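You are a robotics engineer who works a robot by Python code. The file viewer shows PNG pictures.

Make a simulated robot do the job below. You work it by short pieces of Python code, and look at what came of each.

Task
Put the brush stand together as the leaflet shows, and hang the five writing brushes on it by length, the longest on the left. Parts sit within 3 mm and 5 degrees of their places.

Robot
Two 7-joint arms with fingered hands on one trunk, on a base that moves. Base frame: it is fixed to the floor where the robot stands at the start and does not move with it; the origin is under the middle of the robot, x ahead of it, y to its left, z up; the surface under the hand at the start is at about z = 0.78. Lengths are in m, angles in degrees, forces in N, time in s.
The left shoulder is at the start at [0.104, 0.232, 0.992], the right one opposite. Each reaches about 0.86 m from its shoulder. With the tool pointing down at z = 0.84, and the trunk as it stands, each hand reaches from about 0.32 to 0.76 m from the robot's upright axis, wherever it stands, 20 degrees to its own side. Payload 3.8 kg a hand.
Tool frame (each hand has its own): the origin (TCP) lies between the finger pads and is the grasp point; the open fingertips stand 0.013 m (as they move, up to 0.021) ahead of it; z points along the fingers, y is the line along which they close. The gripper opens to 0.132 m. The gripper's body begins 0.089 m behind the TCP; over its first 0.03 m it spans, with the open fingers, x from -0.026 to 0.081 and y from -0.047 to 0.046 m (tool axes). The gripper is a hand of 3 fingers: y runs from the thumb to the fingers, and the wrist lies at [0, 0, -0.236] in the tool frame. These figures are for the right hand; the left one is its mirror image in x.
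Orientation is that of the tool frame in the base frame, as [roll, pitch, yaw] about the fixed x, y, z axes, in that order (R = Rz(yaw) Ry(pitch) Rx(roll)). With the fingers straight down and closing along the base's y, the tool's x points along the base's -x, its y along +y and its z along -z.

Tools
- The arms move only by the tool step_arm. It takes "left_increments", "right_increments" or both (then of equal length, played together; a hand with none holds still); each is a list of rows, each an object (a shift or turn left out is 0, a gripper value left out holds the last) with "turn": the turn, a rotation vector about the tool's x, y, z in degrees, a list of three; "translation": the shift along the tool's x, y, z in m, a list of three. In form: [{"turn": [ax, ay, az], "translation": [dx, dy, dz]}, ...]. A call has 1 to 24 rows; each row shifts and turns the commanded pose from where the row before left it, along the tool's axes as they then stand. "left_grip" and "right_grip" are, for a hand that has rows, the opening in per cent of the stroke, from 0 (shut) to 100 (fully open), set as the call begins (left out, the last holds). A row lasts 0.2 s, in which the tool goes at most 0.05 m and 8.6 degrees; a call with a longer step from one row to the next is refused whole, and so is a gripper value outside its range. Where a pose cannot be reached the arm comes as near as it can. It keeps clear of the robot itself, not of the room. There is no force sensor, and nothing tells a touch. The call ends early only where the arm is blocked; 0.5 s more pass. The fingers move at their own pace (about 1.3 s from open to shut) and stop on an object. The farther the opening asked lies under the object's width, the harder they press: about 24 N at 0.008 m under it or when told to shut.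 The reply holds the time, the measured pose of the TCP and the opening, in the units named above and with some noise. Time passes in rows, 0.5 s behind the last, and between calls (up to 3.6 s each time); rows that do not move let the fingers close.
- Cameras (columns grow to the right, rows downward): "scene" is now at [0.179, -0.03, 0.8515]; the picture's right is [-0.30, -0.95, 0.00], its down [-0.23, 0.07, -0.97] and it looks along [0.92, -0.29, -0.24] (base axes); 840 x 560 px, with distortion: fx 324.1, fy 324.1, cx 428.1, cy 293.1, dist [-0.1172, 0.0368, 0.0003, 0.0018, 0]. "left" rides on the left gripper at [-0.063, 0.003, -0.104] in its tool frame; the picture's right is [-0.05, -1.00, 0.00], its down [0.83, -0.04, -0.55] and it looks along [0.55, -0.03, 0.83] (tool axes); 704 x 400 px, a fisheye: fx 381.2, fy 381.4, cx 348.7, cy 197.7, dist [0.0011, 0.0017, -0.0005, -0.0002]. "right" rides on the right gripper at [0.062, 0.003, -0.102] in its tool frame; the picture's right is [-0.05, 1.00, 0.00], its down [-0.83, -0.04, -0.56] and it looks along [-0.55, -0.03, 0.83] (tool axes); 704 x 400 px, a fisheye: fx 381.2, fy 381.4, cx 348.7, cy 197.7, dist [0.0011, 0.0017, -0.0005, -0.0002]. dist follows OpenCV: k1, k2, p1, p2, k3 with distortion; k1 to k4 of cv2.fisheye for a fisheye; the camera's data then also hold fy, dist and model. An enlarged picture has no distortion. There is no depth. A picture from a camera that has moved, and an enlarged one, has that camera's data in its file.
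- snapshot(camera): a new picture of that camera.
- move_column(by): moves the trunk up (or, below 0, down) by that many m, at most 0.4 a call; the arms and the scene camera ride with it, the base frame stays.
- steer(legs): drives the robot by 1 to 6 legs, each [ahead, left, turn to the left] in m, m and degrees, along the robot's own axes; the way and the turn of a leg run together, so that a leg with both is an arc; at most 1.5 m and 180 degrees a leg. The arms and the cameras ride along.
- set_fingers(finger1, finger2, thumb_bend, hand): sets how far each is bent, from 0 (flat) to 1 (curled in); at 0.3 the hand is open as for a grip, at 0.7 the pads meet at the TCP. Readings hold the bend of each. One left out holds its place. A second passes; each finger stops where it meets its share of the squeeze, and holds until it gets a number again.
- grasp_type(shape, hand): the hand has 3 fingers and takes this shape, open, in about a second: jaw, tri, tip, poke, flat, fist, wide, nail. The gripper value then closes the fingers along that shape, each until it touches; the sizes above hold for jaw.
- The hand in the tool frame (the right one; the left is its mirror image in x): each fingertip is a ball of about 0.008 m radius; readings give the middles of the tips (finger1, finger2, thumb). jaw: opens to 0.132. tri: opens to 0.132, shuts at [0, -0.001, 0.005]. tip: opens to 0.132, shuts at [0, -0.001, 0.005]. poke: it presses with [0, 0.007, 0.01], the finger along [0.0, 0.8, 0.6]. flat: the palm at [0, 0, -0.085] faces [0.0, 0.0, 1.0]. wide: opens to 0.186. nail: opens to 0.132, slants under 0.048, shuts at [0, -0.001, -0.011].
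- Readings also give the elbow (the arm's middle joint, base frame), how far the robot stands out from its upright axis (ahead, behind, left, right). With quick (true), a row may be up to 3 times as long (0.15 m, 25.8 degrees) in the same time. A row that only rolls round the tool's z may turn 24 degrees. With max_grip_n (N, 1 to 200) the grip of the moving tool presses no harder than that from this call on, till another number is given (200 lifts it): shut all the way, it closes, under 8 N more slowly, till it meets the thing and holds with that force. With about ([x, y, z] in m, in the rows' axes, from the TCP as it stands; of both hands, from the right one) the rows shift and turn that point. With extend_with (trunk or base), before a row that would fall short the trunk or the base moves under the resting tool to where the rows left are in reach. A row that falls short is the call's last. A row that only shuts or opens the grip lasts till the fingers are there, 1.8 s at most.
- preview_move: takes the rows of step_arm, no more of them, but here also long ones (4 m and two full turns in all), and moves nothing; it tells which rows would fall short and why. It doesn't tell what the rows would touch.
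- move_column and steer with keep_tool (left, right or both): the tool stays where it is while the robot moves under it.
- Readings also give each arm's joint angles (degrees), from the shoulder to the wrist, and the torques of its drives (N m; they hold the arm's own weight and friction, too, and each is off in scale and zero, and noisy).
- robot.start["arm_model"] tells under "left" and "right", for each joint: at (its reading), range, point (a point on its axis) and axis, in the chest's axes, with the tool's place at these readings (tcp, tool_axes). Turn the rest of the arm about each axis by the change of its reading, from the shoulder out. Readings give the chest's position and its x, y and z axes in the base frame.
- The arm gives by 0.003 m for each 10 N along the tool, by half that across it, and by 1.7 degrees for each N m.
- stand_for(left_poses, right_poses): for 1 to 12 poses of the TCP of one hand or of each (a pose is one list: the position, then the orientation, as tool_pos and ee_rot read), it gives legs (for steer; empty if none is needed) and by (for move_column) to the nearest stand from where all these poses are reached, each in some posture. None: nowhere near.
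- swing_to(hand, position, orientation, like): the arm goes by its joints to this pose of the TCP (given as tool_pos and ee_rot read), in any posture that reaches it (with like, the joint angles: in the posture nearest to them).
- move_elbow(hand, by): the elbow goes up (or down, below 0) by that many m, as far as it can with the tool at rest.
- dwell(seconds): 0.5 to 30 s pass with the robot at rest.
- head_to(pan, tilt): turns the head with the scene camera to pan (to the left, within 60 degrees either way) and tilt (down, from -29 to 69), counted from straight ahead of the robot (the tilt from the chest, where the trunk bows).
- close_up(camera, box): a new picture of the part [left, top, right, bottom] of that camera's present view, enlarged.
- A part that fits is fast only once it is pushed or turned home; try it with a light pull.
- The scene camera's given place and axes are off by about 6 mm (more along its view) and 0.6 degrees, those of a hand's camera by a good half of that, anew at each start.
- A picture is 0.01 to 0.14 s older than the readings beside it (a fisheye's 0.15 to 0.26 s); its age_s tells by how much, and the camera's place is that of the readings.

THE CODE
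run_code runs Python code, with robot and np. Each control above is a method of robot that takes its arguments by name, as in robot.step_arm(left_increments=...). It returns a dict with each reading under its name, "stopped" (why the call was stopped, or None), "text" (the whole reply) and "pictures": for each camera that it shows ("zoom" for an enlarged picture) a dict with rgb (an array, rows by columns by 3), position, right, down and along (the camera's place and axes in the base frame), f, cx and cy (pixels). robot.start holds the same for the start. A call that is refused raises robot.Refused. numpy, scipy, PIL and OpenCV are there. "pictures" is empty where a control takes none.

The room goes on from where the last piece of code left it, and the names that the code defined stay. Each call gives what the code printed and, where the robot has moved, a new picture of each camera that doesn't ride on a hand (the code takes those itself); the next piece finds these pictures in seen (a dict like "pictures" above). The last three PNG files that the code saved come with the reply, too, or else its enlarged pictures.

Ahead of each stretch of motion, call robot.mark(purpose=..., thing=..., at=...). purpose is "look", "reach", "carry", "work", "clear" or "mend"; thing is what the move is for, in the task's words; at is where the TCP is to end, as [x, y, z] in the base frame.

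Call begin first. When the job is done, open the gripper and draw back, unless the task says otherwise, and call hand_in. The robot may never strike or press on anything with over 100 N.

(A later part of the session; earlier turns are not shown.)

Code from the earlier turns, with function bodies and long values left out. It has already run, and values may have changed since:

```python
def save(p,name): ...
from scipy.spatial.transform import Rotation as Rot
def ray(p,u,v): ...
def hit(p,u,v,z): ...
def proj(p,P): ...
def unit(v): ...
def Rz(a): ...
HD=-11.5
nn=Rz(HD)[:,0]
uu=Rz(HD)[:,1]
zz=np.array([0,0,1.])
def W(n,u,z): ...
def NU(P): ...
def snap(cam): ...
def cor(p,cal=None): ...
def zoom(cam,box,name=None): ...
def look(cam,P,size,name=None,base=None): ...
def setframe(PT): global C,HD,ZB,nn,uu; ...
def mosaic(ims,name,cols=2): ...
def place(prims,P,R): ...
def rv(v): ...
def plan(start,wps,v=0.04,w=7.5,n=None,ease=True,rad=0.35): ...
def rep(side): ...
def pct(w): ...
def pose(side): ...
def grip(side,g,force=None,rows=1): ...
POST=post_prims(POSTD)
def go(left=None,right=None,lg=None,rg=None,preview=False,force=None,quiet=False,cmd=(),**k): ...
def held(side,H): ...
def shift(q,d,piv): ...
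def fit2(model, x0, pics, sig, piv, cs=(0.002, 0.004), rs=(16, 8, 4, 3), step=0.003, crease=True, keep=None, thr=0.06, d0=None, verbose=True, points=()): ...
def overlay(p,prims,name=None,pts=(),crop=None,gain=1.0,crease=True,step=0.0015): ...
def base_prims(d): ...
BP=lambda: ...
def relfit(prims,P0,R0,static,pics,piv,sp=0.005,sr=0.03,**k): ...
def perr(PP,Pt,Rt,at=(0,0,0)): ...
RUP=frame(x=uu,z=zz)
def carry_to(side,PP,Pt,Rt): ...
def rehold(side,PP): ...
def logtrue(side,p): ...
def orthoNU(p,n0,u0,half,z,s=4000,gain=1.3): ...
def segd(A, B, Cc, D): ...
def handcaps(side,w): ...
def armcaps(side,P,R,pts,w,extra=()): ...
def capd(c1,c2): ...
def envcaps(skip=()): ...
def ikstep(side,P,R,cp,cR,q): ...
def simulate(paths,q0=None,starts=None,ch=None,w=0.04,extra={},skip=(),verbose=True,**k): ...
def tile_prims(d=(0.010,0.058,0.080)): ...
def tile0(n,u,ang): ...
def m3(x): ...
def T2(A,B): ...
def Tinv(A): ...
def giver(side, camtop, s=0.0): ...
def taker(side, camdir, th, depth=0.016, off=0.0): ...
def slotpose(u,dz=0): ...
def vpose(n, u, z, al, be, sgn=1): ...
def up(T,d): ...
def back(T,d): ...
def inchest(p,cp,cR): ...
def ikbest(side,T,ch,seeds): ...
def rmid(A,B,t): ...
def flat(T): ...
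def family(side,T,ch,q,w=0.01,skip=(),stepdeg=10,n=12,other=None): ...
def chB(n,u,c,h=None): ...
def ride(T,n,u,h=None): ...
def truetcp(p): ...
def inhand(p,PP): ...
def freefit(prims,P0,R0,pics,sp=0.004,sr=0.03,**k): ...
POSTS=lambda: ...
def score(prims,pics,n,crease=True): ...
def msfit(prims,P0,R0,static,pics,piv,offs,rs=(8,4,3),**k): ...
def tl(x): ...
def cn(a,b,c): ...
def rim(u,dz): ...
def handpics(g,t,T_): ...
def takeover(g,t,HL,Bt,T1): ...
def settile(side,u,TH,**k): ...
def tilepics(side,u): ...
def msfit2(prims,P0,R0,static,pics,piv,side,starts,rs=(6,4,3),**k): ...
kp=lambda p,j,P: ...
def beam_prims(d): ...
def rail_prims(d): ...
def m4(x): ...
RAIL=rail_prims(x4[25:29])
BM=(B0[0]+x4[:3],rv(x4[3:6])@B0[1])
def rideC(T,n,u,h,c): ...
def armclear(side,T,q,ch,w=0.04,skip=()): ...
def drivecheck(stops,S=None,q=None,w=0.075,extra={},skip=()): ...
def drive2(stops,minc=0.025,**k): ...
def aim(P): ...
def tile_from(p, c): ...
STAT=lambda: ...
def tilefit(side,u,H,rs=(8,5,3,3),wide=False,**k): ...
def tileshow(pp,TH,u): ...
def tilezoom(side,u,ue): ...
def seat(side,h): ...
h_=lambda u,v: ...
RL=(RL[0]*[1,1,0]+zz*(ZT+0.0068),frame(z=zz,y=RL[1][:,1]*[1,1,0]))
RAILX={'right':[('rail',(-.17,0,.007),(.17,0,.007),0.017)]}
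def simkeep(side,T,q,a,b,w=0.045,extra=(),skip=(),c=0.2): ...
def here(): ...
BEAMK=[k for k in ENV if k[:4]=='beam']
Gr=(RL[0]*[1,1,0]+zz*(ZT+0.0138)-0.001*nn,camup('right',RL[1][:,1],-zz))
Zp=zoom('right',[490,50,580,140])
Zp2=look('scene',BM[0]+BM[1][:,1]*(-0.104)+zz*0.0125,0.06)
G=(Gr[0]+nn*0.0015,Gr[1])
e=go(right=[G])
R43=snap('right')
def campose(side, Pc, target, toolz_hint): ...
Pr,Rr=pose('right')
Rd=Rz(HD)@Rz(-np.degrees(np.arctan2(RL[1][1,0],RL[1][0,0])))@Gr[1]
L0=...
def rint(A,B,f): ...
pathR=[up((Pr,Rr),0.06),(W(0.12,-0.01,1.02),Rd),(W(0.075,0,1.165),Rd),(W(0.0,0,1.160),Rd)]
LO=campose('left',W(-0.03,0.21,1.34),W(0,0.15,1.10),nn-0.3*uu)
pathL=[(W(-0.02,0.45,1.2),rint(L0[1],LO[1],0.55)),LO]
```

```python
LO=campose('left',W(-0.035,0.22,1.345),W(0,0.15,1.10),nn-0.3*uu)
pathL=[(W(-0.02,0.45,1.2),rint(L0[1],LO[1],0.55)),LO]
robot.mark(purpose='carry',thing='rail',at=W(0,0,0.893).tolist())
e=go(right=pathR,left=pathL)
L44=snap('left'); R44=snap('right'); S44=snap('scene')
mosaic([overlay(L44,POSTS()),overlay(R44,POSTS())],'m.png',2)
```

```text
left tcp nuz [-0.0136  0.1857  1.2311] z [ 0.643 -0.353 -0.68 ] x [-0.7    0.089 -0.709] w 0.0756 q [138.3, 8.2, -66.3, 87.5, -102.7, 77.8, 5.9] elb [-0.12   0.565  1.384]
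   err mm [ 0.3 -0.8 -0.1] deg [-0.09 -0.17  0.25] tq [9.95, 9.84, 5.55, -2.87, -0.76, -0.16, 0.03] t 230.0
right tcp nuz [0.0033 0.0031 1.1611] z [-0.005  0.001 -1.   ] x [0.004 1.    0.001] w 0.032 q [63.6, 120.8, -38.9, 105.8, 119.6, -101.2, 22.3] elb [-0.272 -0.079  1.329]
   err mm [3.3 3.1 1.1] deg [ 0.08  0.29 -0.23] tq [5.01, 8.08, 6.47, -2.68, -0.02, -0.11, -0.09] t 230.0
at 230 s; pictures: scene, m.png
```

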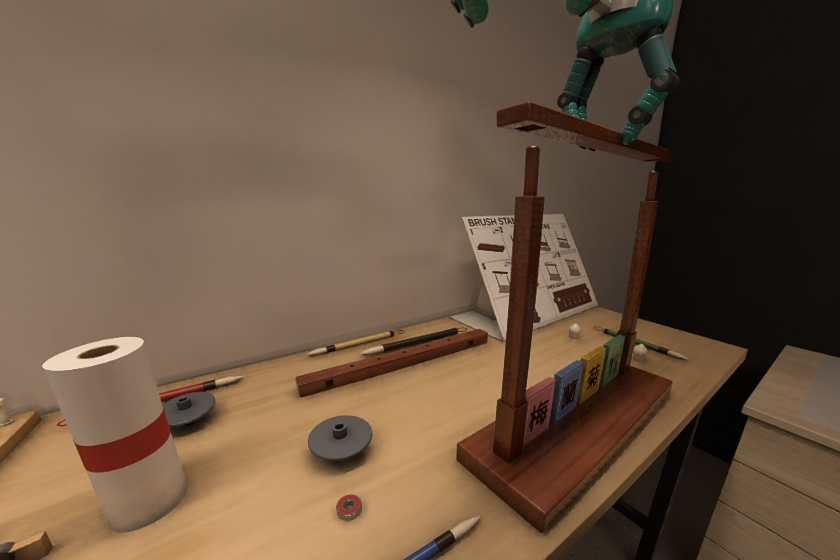

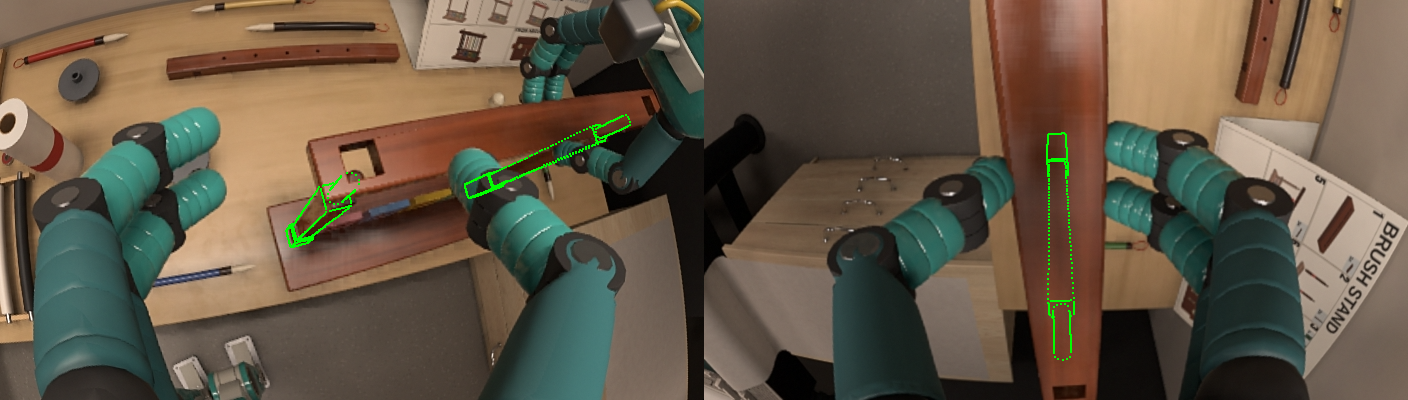

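```python
Hr=(np.array([0,0,0.0060]),Rd.T@Rz(HD))
PRl=held('right',Hr)
def views():
    bs=snap('scene'); bl=snap('left'); P=held('right',Hr)[0]; zc=(min(P[2],1.15)+1.09)/2
    return [look('scene',W(0,0.15,zc),0.10,base=bs),look('scene',W(0,-0.15,zc),0.14,base=bs),look('left',W(0,0.15,zc),0.07,base=bl),look('left',W(0,-0.15,zc),0.09,base=bl)]
V=views()
mosaic([overlay(z,POSTS()+place(RAIL,*PRl),gain=1.4) for z in V],'m.png',2)
```

```text
at 230 s; pictures: m.png
```

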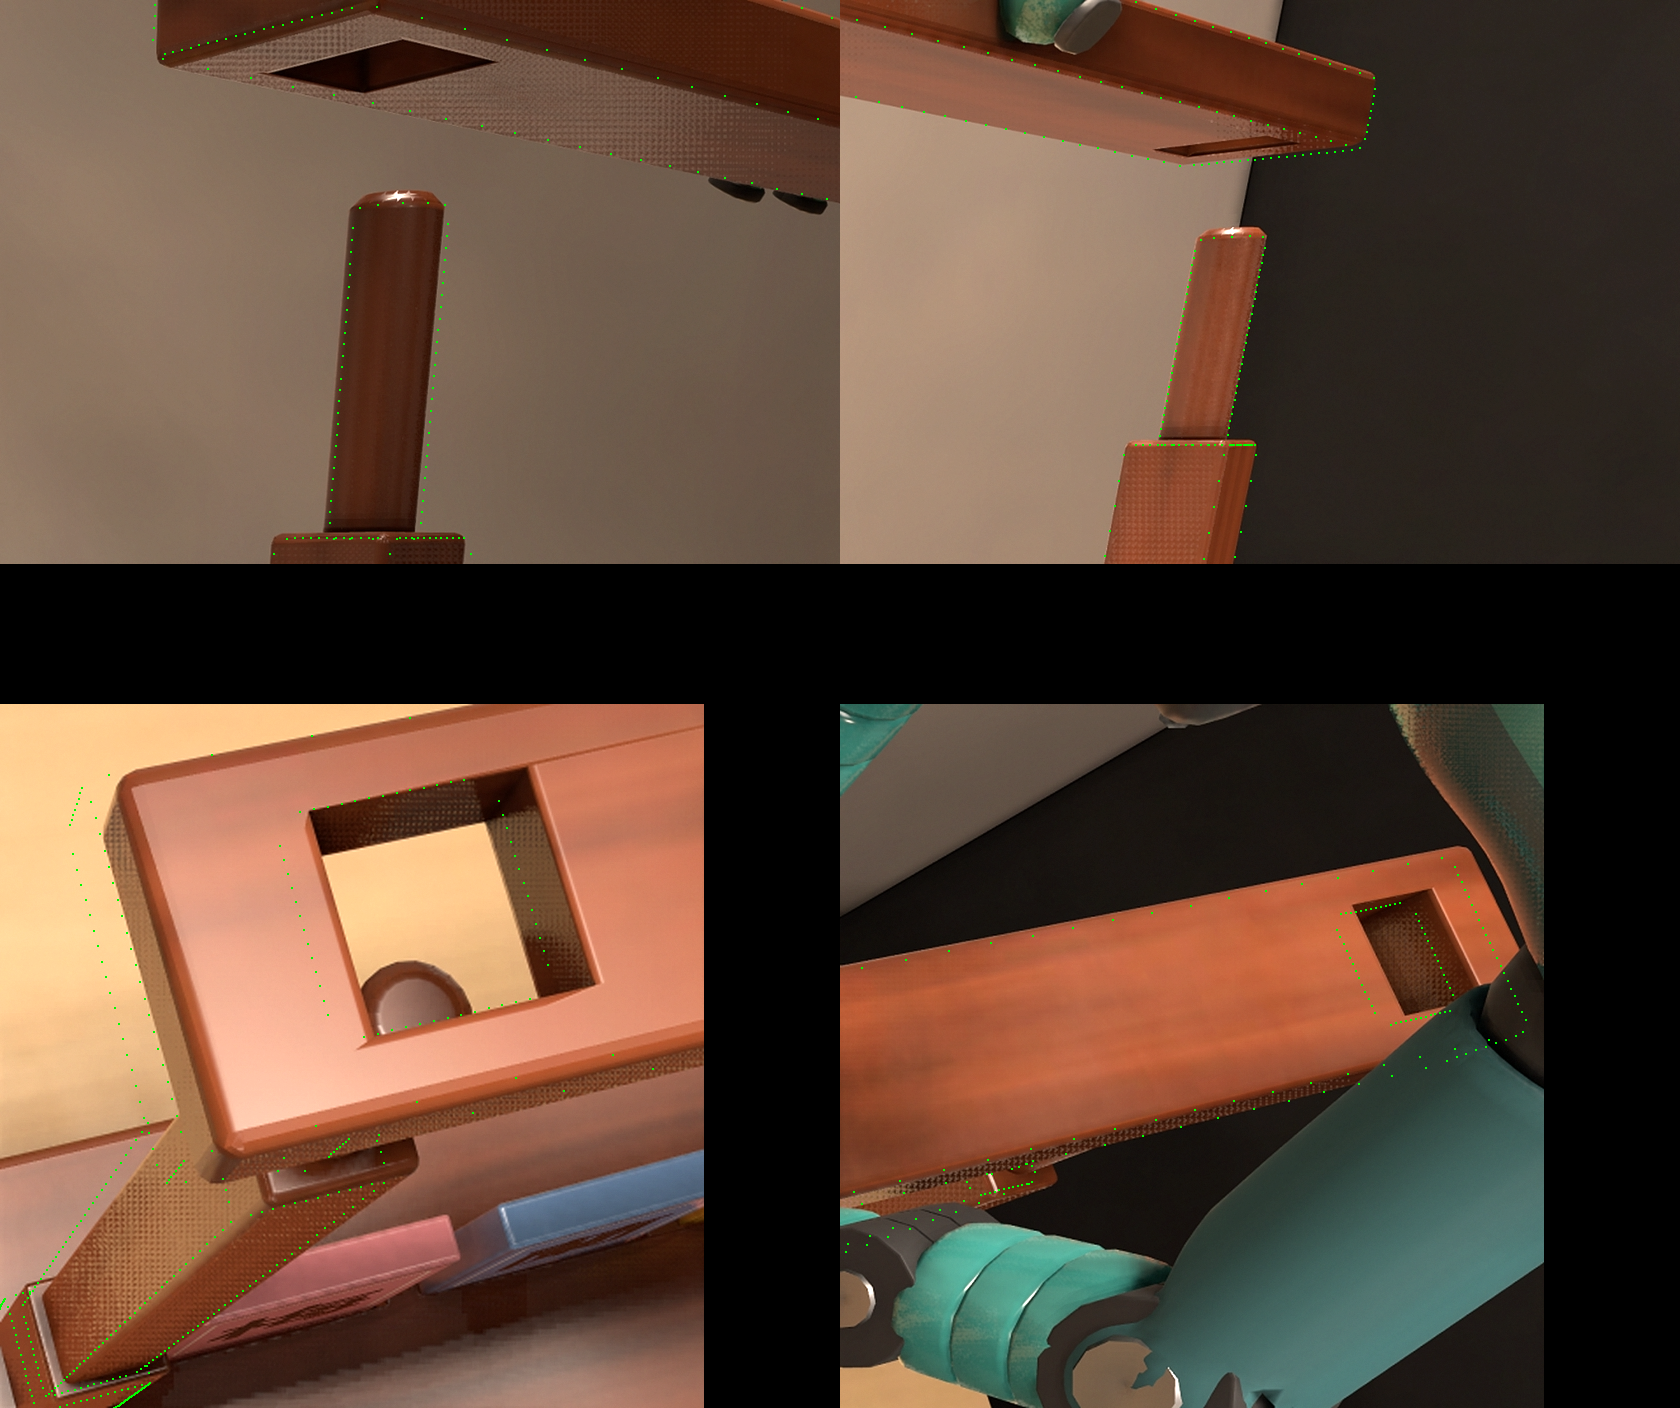

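```python
FL=np.diag([1.,-1,-1])
RAIL2=list(RAIL)+[('rect',(0,s*0.15,-RAIL[0][3][2]),FL,RAIL[1][3]) for s in (1,-1)]
def postat(s,dn,du,yaw=0):
    Rt=rv(np.cross(zz,(nn*dn+uu*du)/0.282))@Rz(yaw)@RUP
    return place(POST,W(0,s*0.15,ZB),Rt)[1:]
def railfit(V,PRl,d0,x0=None,rs=(12,6,4,3),prims=None):
    prims=prims or RAIL2
    model=lambda x: place(prims,PRl[0]+x[:3],rv(x[3:6])@PRl[1])+postat(1,x[6],x[7])+postat(-1,x[8],x[9])
    x=fit2(model,np.zeros(10) if x0 is None else x0,V,[0.003]*3+[0.015]*3+[0.0008]*4,W(0,0,1.1),rs=rs,d0=d0,step=0.002)
    PP=(PRl[0]+x[:3],rv(x[3:6])@PRl[1])
    for s,o in((1,x[6:8]),(-1,x[8:10])):
        h=NU(PP[0]+PP[1]@np.array([0,s*0.15,-prims[0][3][2]])); print('hole' ,s,'vs post (n,u) mm',((h[:2]-[0,s*0.15]-o)*1e3).round(2),'bottom z',h[2].round(4),'post off',(o*1e3).round(2))
    print('rot deg (n,u,z)',np.degrees(Rz(-HD)@Rot.from_matrix(PP[1]@Rz(HD).T).as_rotvec()).round(2))
    return PP,x,model(x)
bs=snap('scene'); bl=snap('left')
V=[look('scene',W(0,0.15,1.115),0.15,base=bs),look('scene',W(0,-0.15,1.115),0.17,base=bs),look('left',W(0,0.15,1.12),0.09,base=bl),look('left',W(0,-0.15,1.12),0.10,base=bl),look('left',W(0,0.15,0.85),0.14,base=bl),look('scene',W(0,0.1,0.85),0.25,base=bs)]
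PP,x,mdl=railfit(V,PRl,{'left':uu*0.0033})
mosaic([overlay(z,mdl,gain=1.4) for z in V[:4]],'m.png',2)
```

```text
fit n [198, 210, 372, 103, 297, 307] rms 0.51 {'left0': [-1.4, 4.4, -2.8], 'scene1': [-0.5, -0.9, -0.9]}
hole 1 vs post (n,u) mm [2.06 6.34] bottom z 1.1473 post off [ 0.64 -1.45]
hole -1 vs post (n,u) mm [2.22 4.79] bottom z 1.1474 post off [-0.6   0.11]
rot deg (n,u,z) [-0.01  0.86 -0.21]
at 230 s; pictures: m.png
```

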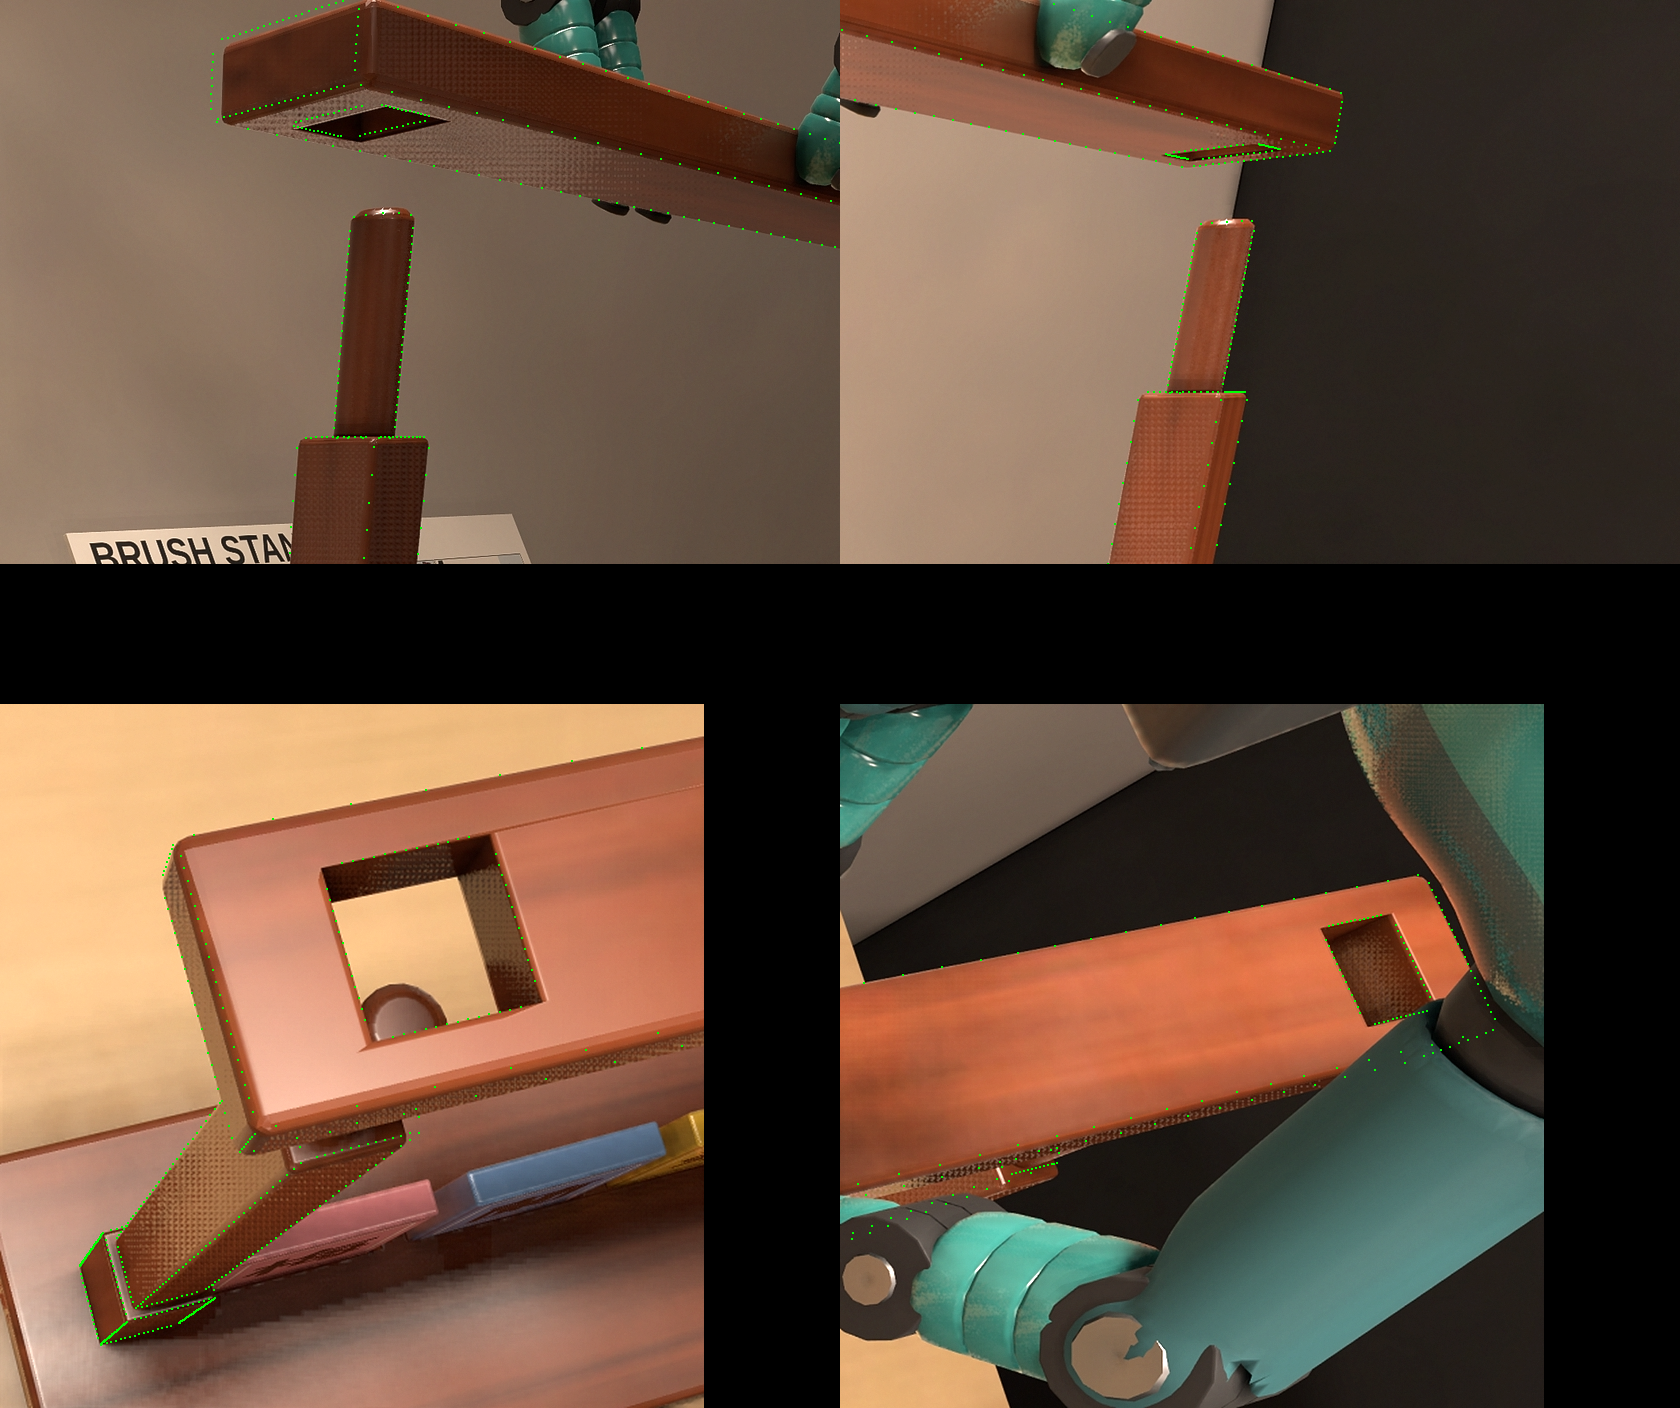

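```python
hz=RAIL[0][3][2]
def railfit(V,PRl,d0,picks=(),x0=None,rs=(0,8,4,3),sp=0.0008,keep=None):
    def prims(x):
        h=x[10]; return [RAIL[0]]+[('rect',(0,s*0.15,t*hz),np.eye(3) if t>0 else FL,(h,h,0)) for s in(1,-1) for t in(1,-1)]
    model=lambda x: place(prims(x),PRl[0]+x[:3],rv(x[3:6])@PRl[1])+postat(1,x[6],x[7])+postat(-1,x[8],x[9])
    X0=np.r_[np.zeros(10),0.0099] if x0 is None else x0
    pts=[]
    for p,s,t,uvs in picks:
        q=shift(cor(p),np.r_[d0.get(p['cam'],np.zeros(3)),0,0,0],W(0,0,1.1))
        cs=[(a,b) for a in(-1,1) for b in(-1,1)]
        f=lambda x,a,b,s=s,t=t: PRl[0]+x[:3]+rv(x[3:6])@PRl[1]@np.array([a*x[10],s*0.15+b*x[10],t*hz])
        uv=proj(q,[f(X0,*c) for c in cs])
        for u,v in uvs:
            a,b=cs[np.argmin(np.linalg.norm(uv-[u,v],axis=1))]
            pts+=[(p,u,v,(lambda x,a=a,b=b,f=f:f(x,a,b)))]*3
    x=fit2(model,X0,V,[0.003]*3+[0.015]*3+[sp]*4+[0.0003],W(0,0,1.1),rs=rs,d0=d0,step=0.002,points=pts,crease=False,keep=keep)
    PP=(PRl[0]+x[:3],rv(x[3:6])@PRl[1])
    for s,o in((1,x[6:8]),(-1,x[8:10])):
        h=NU(PP[0]+PP[1]@np.array([0,s*0.15,-hz])); print('hole' ,s,'vs post (n,u) mm',((h[:2]-[0,s*0.15]-o)*1e3).round(2),'bottom z',h[2].round(4),'post off',(o*1e3).round(2))
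    print('rot deg (n,u,z)',np.degrees(Rz(-HD)@Rot.from_matrix(PP[1]@Rz(HD).T).as_rotvec()).round(2),'hole',round(x[10]*2e3,2))
    print('pt res',[np.round(proj(p['_q'],f(x))[0]-[u,v],1).tolist() for p,u,v,f in pts[::3]])
    return PP,x,model(x)
picks=[(V[0],1,-1,[(296,129),(391,105),(450,121),(360,141)]),(V[1],-1,-1,[(1163-840,153),(1285-840,149)]),
       (V[2],1,1,[(319,165),(493,128),(547,297),(366,343)]),(V[2],1,-1,[(458,173)]),(V[3],-1,1,[(1321-840,928-704),(1393-840,913-704),(1367-840,1026-704)])]
PP,x,mdl=railfit(V,PRl,{'left':uu*0.0033},picks,rs=(12,8,4,3))
mosaic([overlay(z,mdl,gain=1.4) for z in V[:4]],'m.png',2)
print(NU(bs['position']),NU(bl['position']))
```

```text
fit n [156, 180, 243, 89, 174, 205] rms 0.82 {'left0': [-0.9, 4.9, -3.3], 'scene1': [1.0, -0.8, -0.8]}
hole 1 vs post (n,u) mm [2.57 3.44] bottom z 1.1462 post off [-1.31  1.93]
hole -1 vs post (n,u) mm [2.51 4.28] bottom z 1.1473 post off [0.62 1.1 ]
rot deg (n,u,z) [-0.21  1.17  0.35] hole 20.15
pt res [[-0.3, -0.7], [-3.4, 1.3], [1.4, 0.4], [-0.2, 0.6], [-0.9, 0.9], [0.4, 1.0], [-0.5, -0.8], [-2.2, 1.1], [-2.5, 3.8], [5.0, -1.6], [-0.1, -1.8], [-1.3, -0.5], [-1.9, -0.0], [1.0, 1.2]]
[-0.1719  0.3961  1.0816] [-0.0355  0.2197  1.3458]
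at 230 s; pictures: m.png
```

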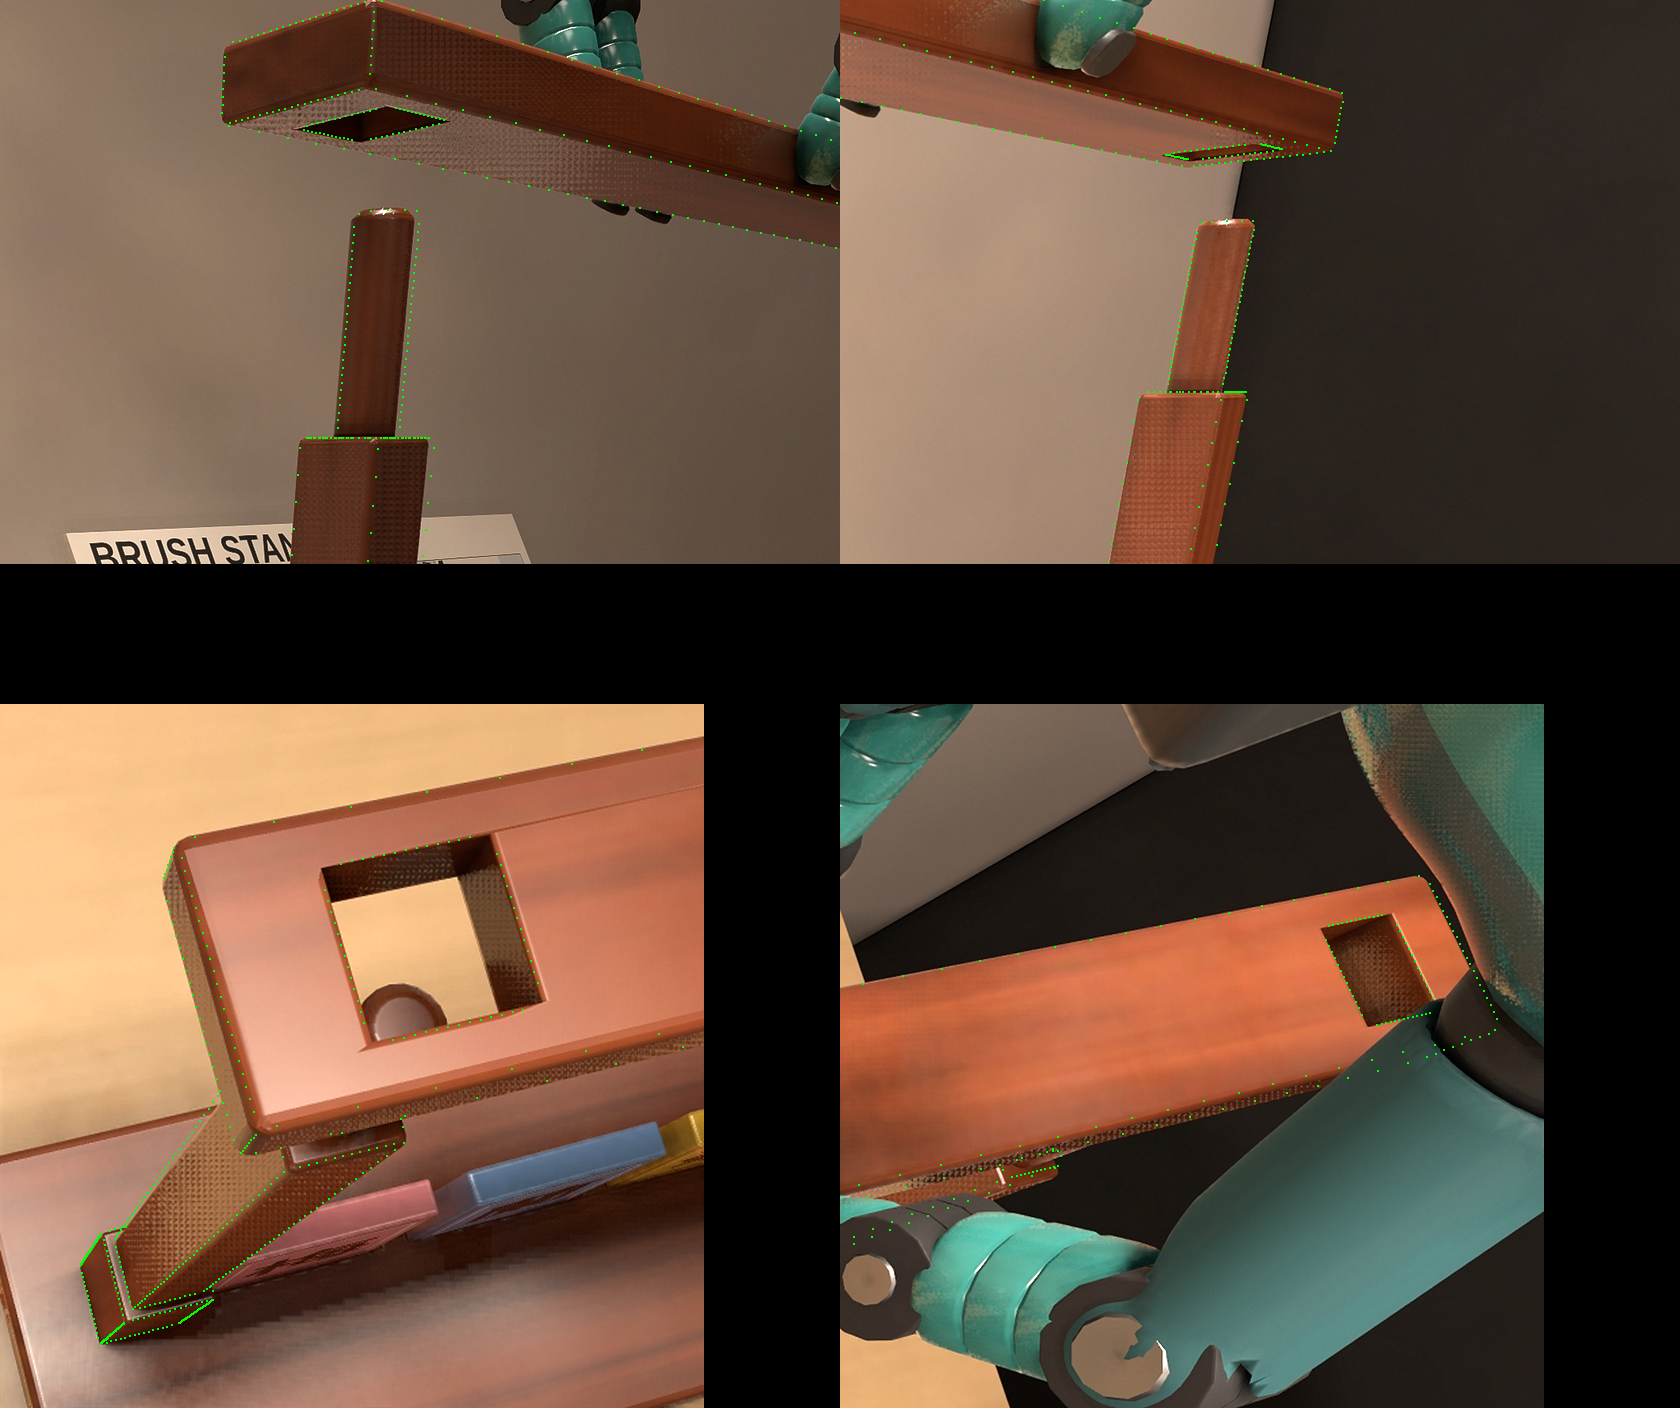

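```python
Pt=PP[0]-nn*0.0023-uu*0.0035; Rt=Rz(HD+0.35)
T1=carry_to('right',PP,Pt-zz*0.008,Rt)
dz=1.0945+hz-PP[0][2]
T2_=carry_to('right',PP,Pt+zz*dz,Rt)
Hr=rehold('right',PP)
e=go(right=[T1,T2_],v=0.015)
PRl=held('right',Hr)
bs=snap('scene'); bl=snap('left')
V=[look('scene',W(0,0.15,1.10),0.10,base=bs),look('scene',W(0,-0.15,1.10),0.13,base=bs),look('left',W(0,0.15,1.10),0.06,base=bl),look('left',W(0,-0.15,1.10),0.08,base=bl)]
mosaic([overlay(z,[],gain=1.4) for z in V[:4]],'m.png',2)
```

```text
right tcp nuz [-0.0003 -0.0012  1.1099] z [ 0.012 -0.003 -1.   ] x [ 0.006  1.    -0.003] w 0.032 q [61.3, 124.9, -47.4, 112.1, 118.6, -88.5, 20.2] elb [-0.289 -0.077  1.336]
   err mm [-1.1 -0.7  1.1] deg [-0.47  0.22 -0.09] tq [3.71, 8.27, 6.24, -2.27, -0.11, 0.03, -0.03] t 231.4
at 231 s; pictures: scene, m.png
```

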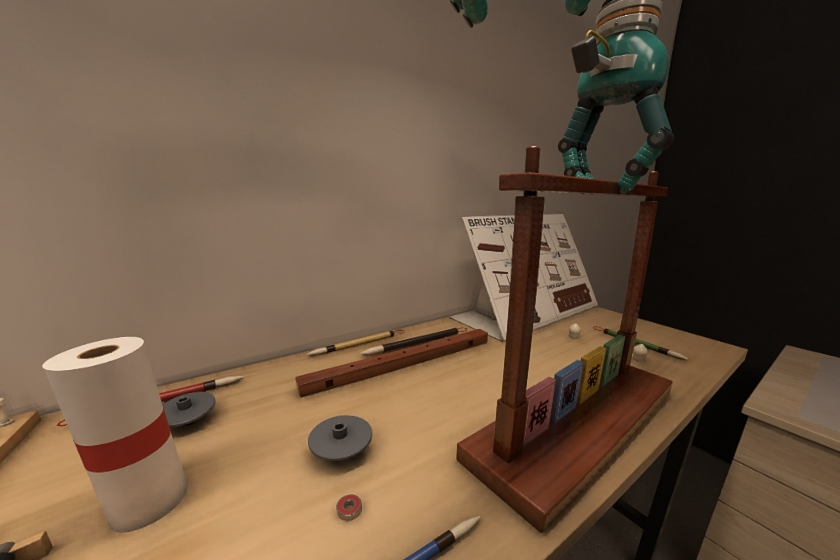

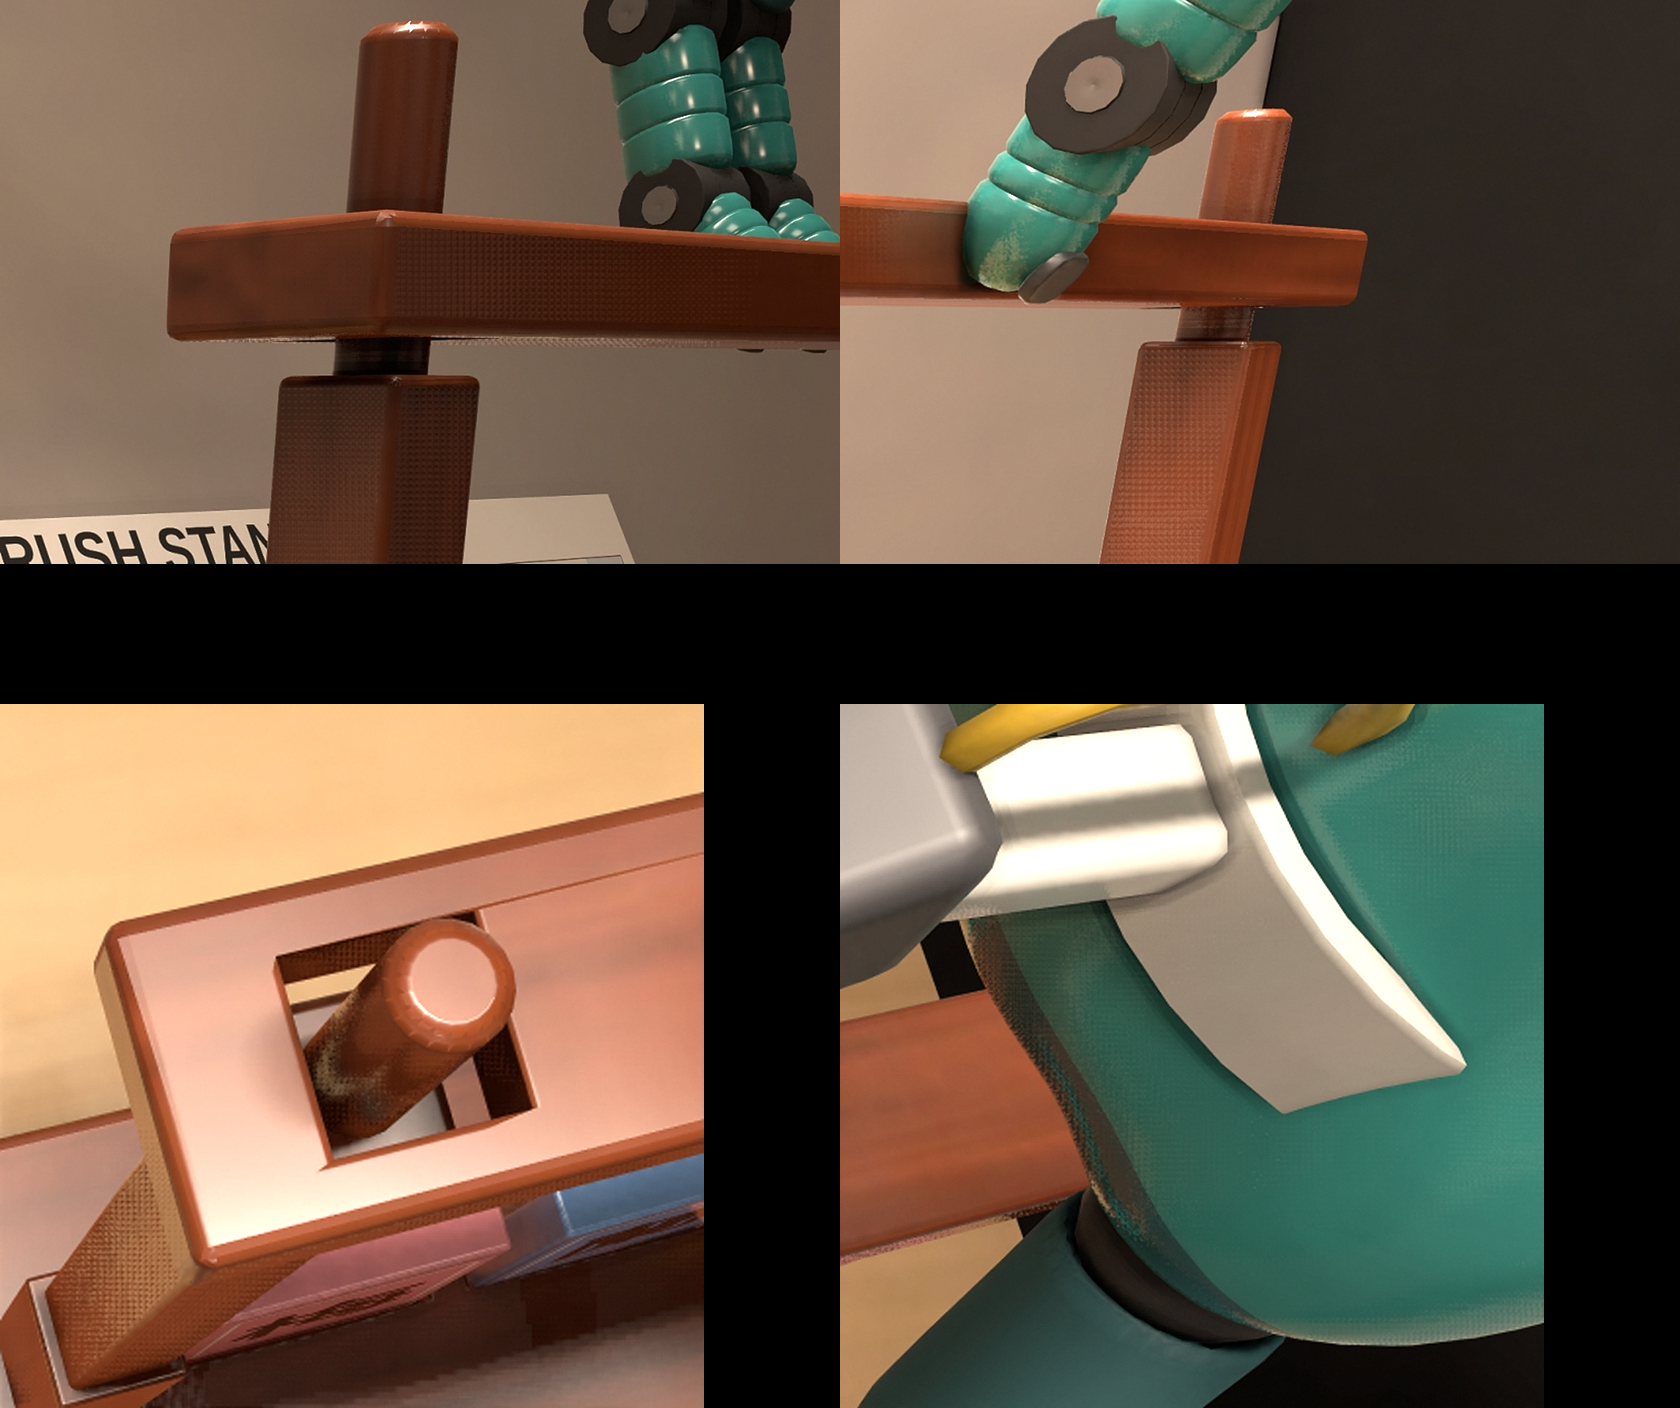

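```python
Zr_=zoom('right',[320,330,420,400])
def pinpt(s,z): return lambda x: W(0,s*0.15,ZB)+(nn*x[7-s]+uu*x[8-s])*(z-ZB)/0.282+zz*(z-ZB)
def railfit(V,PRl,d0,picks=(),x0=None,rs=(0,8,4,3),sp=0.0008,keep=None,extra=()):
    def prims(x):
        h=x[10]; return [RAIL[0]]+[('rect',(0,s*0.15,t*hz),np.eye(3) if t>0 else FL,(h,h,0)) for s in(1,-1) for t in(1,-1)]
    model=lambda x: place(prims(x),PRl[0]+x[:3],rv(x[3:6])@PRl[1])+postat(1,x[6],x[7])+postat(-1,x[8],x[9])
    X0=np.r_[np.zeros(10),0.01005] if x0 is None else x0
    pts=[]
    for p,s,t,uvs in picks:
        q=shift(cor(p),np.r_[d0.get(p['cam'],np.zeros(3)),0,0,0],W(0,0,1.1))
        cs=[(a,b) for a in(-1,1) for b in(-1,1)]
        f=lambda x,a,b,s=s,t=t: PRl[0]+x[:3]+rv(x[3:6])@PRl[1]@np.array([a*x[10],s*0.15+b*x[10],t*hz])
        uv=proj(q,[f(X0,*c) for c in cs])
        for u,v in uvs:
            a,b=cs[np.argmin(np.linalg.norm(uv-[u,v],axis=1))]
            pts+=[(p,u,v,(lambda x,a=a,b=b,f=f:f(x,a,b)))]*3
    for e_ in extra: pts+=[e_]*3
    x=fit2(model,X0,V,[0.003]*3+[0.015]*3+[sp]*4+[0.0003],W(0,0,1.1),rs=rs,d0=d0,step=0.002,points=pts,crease=False,keep=keep)
    PP=(PRl[0]+x[:3],rv(x[3:6])@PRl[1])
    for s,o in((1,x[6:8]),(-1,x[8:10])):
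        h=NU(PP[0]+PP[1]@np.array([0,s*0.15,-hz])); print('hole' ,s,'vs post (n,u) mm',((h[:2]-[0,s*0.15]-o)*1e3).round(2),'bottom z',h[2].round(4),'post off',(o*1e3).round(2))
    print('rot deg (n,u,z)',np.degrees(Rz(-HD)@Rot.from_matrix(PP[1]@Rz(HD).T).as_rotvec()).round(2),'hole',round(x[10]*2e3,2))
    print('pt res',[np.round(proj(p['_q'],f(x))[0]-[u,v],1).tolist() for p,u,v,f in pts[::3]])
    return PP,x,model(x)
picks=[(V[2],1,1,[(274,253),(484,205),(537,403),(328,462)])]
extra=[(V[2],452,279,pinpt(1,1.1327)),(V[0],410,24,pinpt(1,1.1327)),(V[1],1255-840,111,pinpt(-1,1.1327)),(V[0],380.5,376,pinpt(1,1.0903)),(V[1],1214-840,342,pinpt(-1,1.0903))]
PP,x,mdl=railfit(V[:3],PRl,{'left':W(-0.0009,0.0049,-0.0033)-W(0,0,0)},picks,extra=extra,rs=(0,10,6,3))
mosaic([overlay(z,mdl,gain=1.4) for z in V[:3]]+[overlay(Zr_,mdl,gain=1.4)],'m.png',2)
```

```text
fit n [84, 74, 214] rms 0.98 {'left0': [0.3, 2.1, 1.8], 'scene1': [-0.5, -0.1, -0.1]}
hole 1 vs post (n,u) mm [ 2.12 -6.47] bottom z 1.0842 post off [ 0.08 -0.18]
hole -1 vs post (n,u) mm [-2.46 -3.85] bottom z 1.1158 post off [ 0.26 -1.1 ]
rot deg (n,u,z) [-6.02  1.29 -0.91] hole 21.64
pt res [[0.3, -0.9], [-3.3, -1.1], [1.3, 4.4], [1.9, -2.9], [-0.8, -0.9], [-0.5, 0.4], [0.8, -1.0], [-0.2, -0.6], [-2.4, -0.3]]
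at 231 s; pictures: m.png
```

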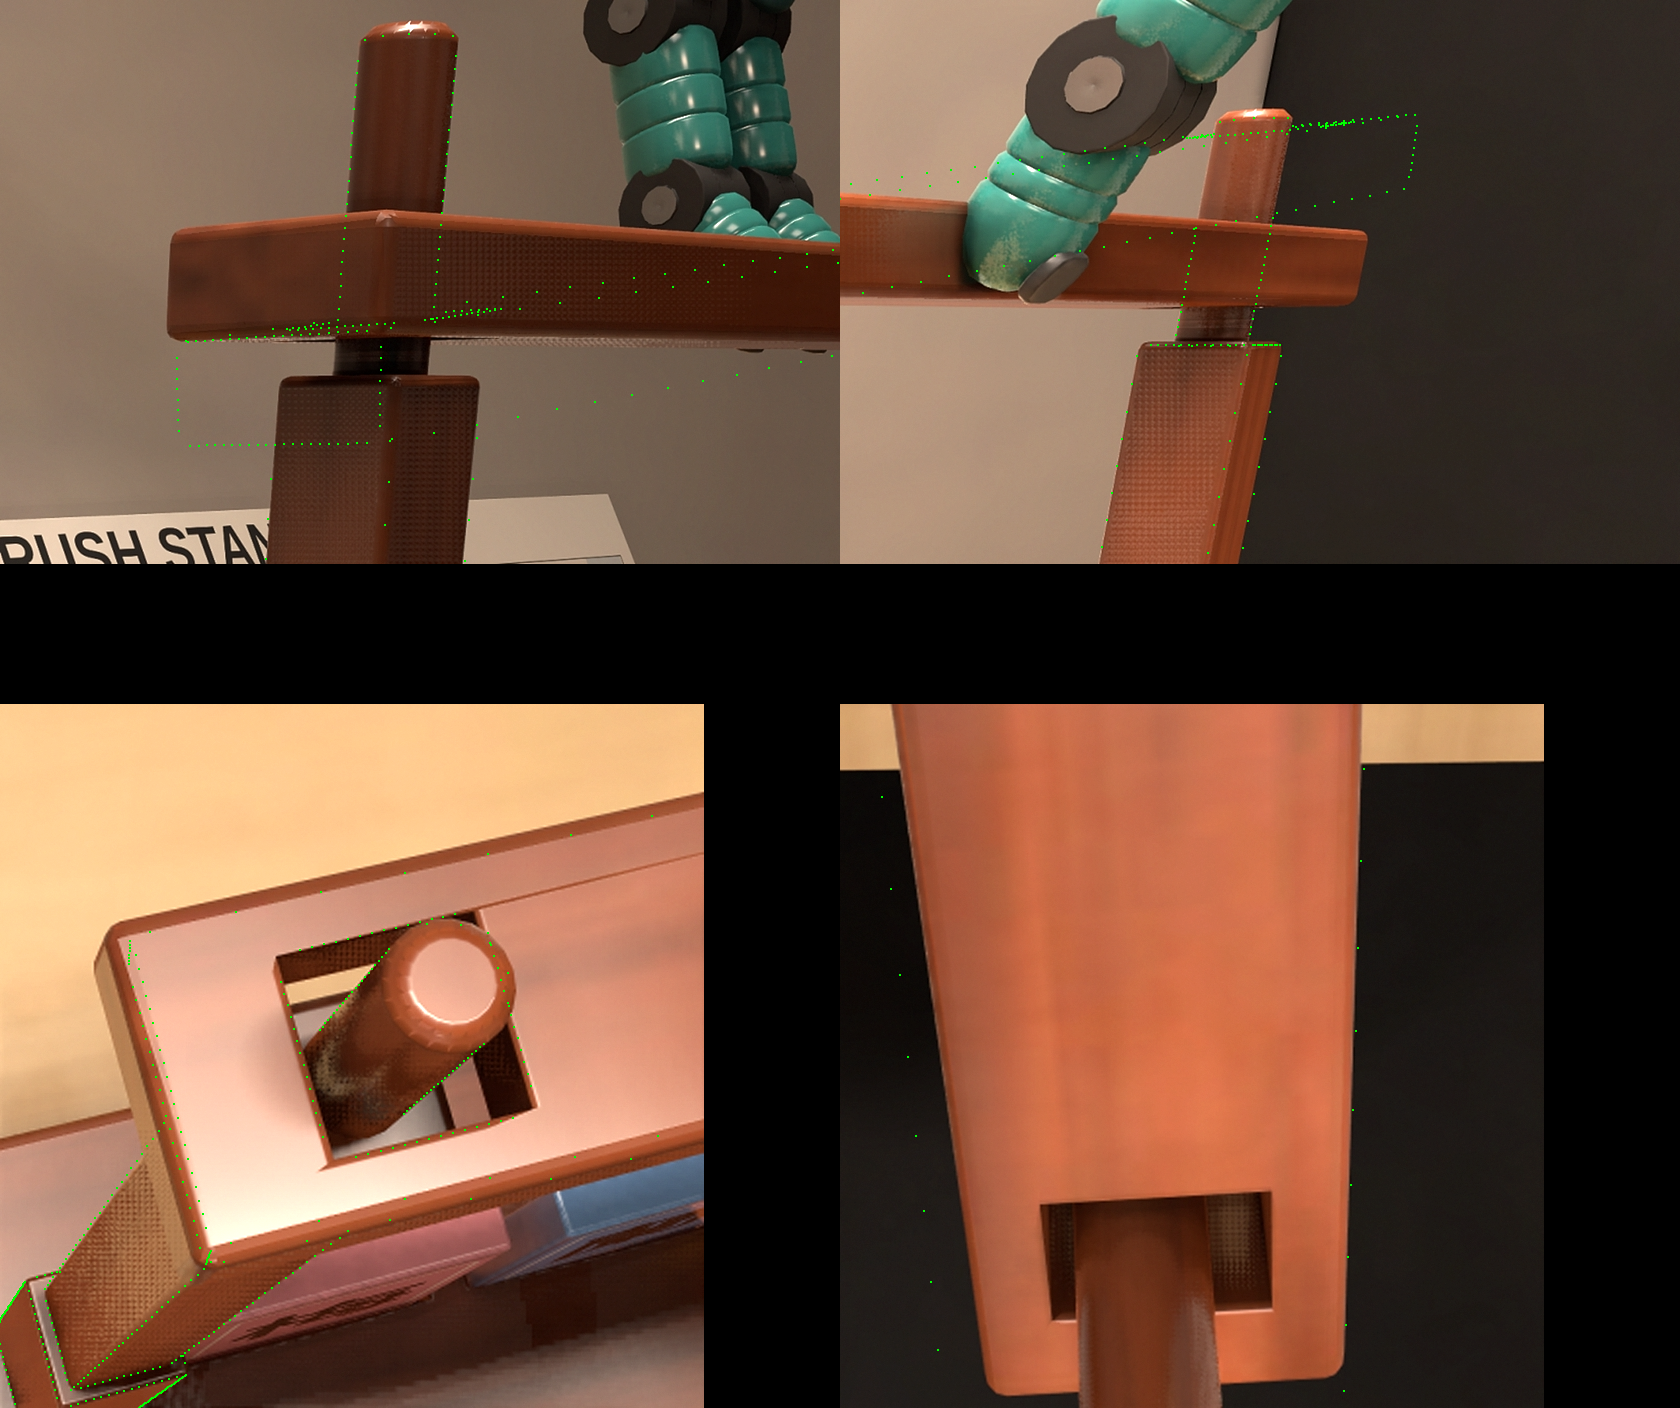

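```python
q=cor(V[2])
for dzz in (0.0235,0.0243,0.025):
    pin=hit(q,452,279,1.1327)
    hc=[hit(q,u,v,1.1327-dzz) for u,v in [(274,253),(484,205),(537,403),(328,462)]]
    print(dzz,((NU(np.mean(hc,0))-NU(pin))*1e3).round(2),[round(np.linalg.norm(hc[i]-hc[i-1])*1e3,2) for i in range(4)])
q0=cor(V[0]); 
def zat(q,u,v,P):
    d=ray(q,u,v); t=np.linalg.norm((P-q['position'])[:2])/np.linalg.norm(d[:2]); return NU(q['position']+d*t)
print('pin top',zat(q0,410,22,W(0.003,0.154,0)*0+W(-0.002,0.153,0)),'post corner top',zat(q0,396,375,W(-0.009,0.159,0)),'rail corner top/bot',zat(q0,386,210,W(-0.016,0.174,0)),zat(q0,378,337,W(-0.016,0.174,0)))
q1=cor(V[1])
print('R post top',zat(q1,1250-840,341,W(-0.009,-0.141,0)),'rail end',zat(q1,1365-840,231,W(-0.016,-0.174,0)),zat(q1,1353-840,305,W(-0.016,-0.174,0)),'pin',zat(q1,1255-840,109,W(0,-0.146,0)))
print(zat(q0,380.5,376,W(0,0.15,0)),zat(q0,(167+0),330,W(0.016,0.174,0)))
save(V[2],'x.png')
```

```text
0.0235 [  0.54  -1.73 -23.5 ] [np.float64(20.41), np.float64(21.28), np.float64(19.85), np.float64(21.24)]
0.0243 [  0.68  -1.96 -24.3 ] [np.float64(20.48), np.float64(21.36), np.float64(19.92), np.float64(21.31)]
0.025 [  0.8   -2.17 -25.  ] [np.float64(20.54), np.float64(21.42), np.float64(19.98), np.float64(21.38)]
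pin top [-0.0015  0.1534  1.1324] post corner top [-0.0083  0.1595  1.0903] rail corner top/bot [-0.0155  0.1744  1.1085] [-0.0157  0.1742  1.0944]
R post top [-0.0092 -0.141   1.0905] rail end [-0.0145 -0.1736  1.1111] [-0.015  -0.1737  1.0974] pin [-0.0009 -0.1463  1.1327]
[0.0005 0.1504 1.0903] [0.0165 0.1744 1.096 ]
at 231 s; pictures: x.png
```

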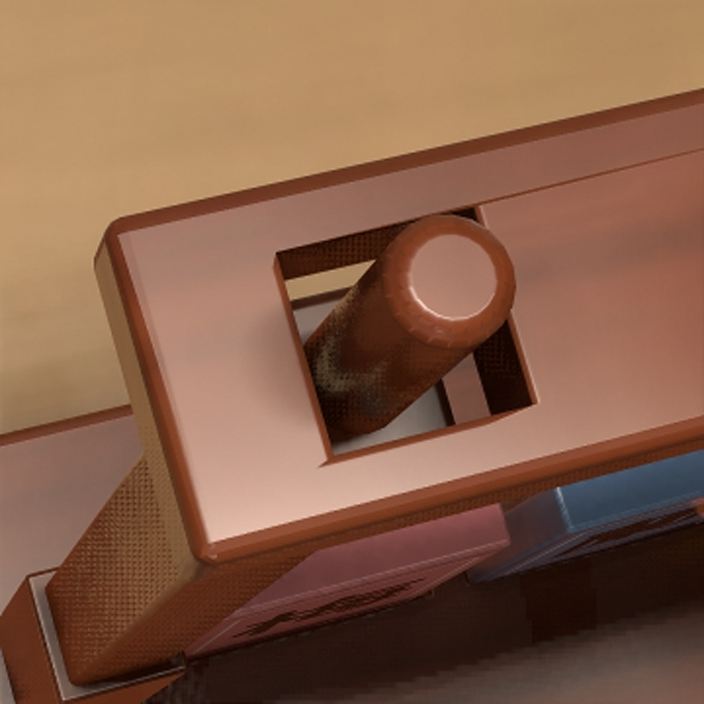

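```python
P0,R0=pose('right')
TG=(P0-nn*0.00105+uu*0.0019,Rz(-0.13)@R0)
e=go(right=[(TG[0]-zz*0.002,TG[1])])
bs=snap('scene'); bl=snap('left')
V=[look('scene',W(0,0.15,1.10),0.10,base=bs),look('scene',W(0,-0.15,1.10),0.13,base=bs),look('left',W(0,0.15,1.10),0.06,base=bl),zoom('right',[320,330,420,400])]
mosaic([overlay(z,[],gain=1.4) for z in V[:4]],'m.png',2)
```

```text
right tcp nuz [-0.0001  0.      1.1063] z [ 0.015 -0.003 -1.   ] x [ 0.004  1.    -0.003] w 0.032 q [61.3, 125.2, -47.7, 112.9, 118.6, -87.8, 20.4] elb [-0.291 -0.076  1.336]
   err mm [ 1.2 -0.7 -1.6] deg [ 0.02 -0.22  0.23] tq [4.0, 9.3, 6.19, -2.47, -0.04, 0.03, -0.05] t 232.1
at 232 s; pictures: scene, m.png
```

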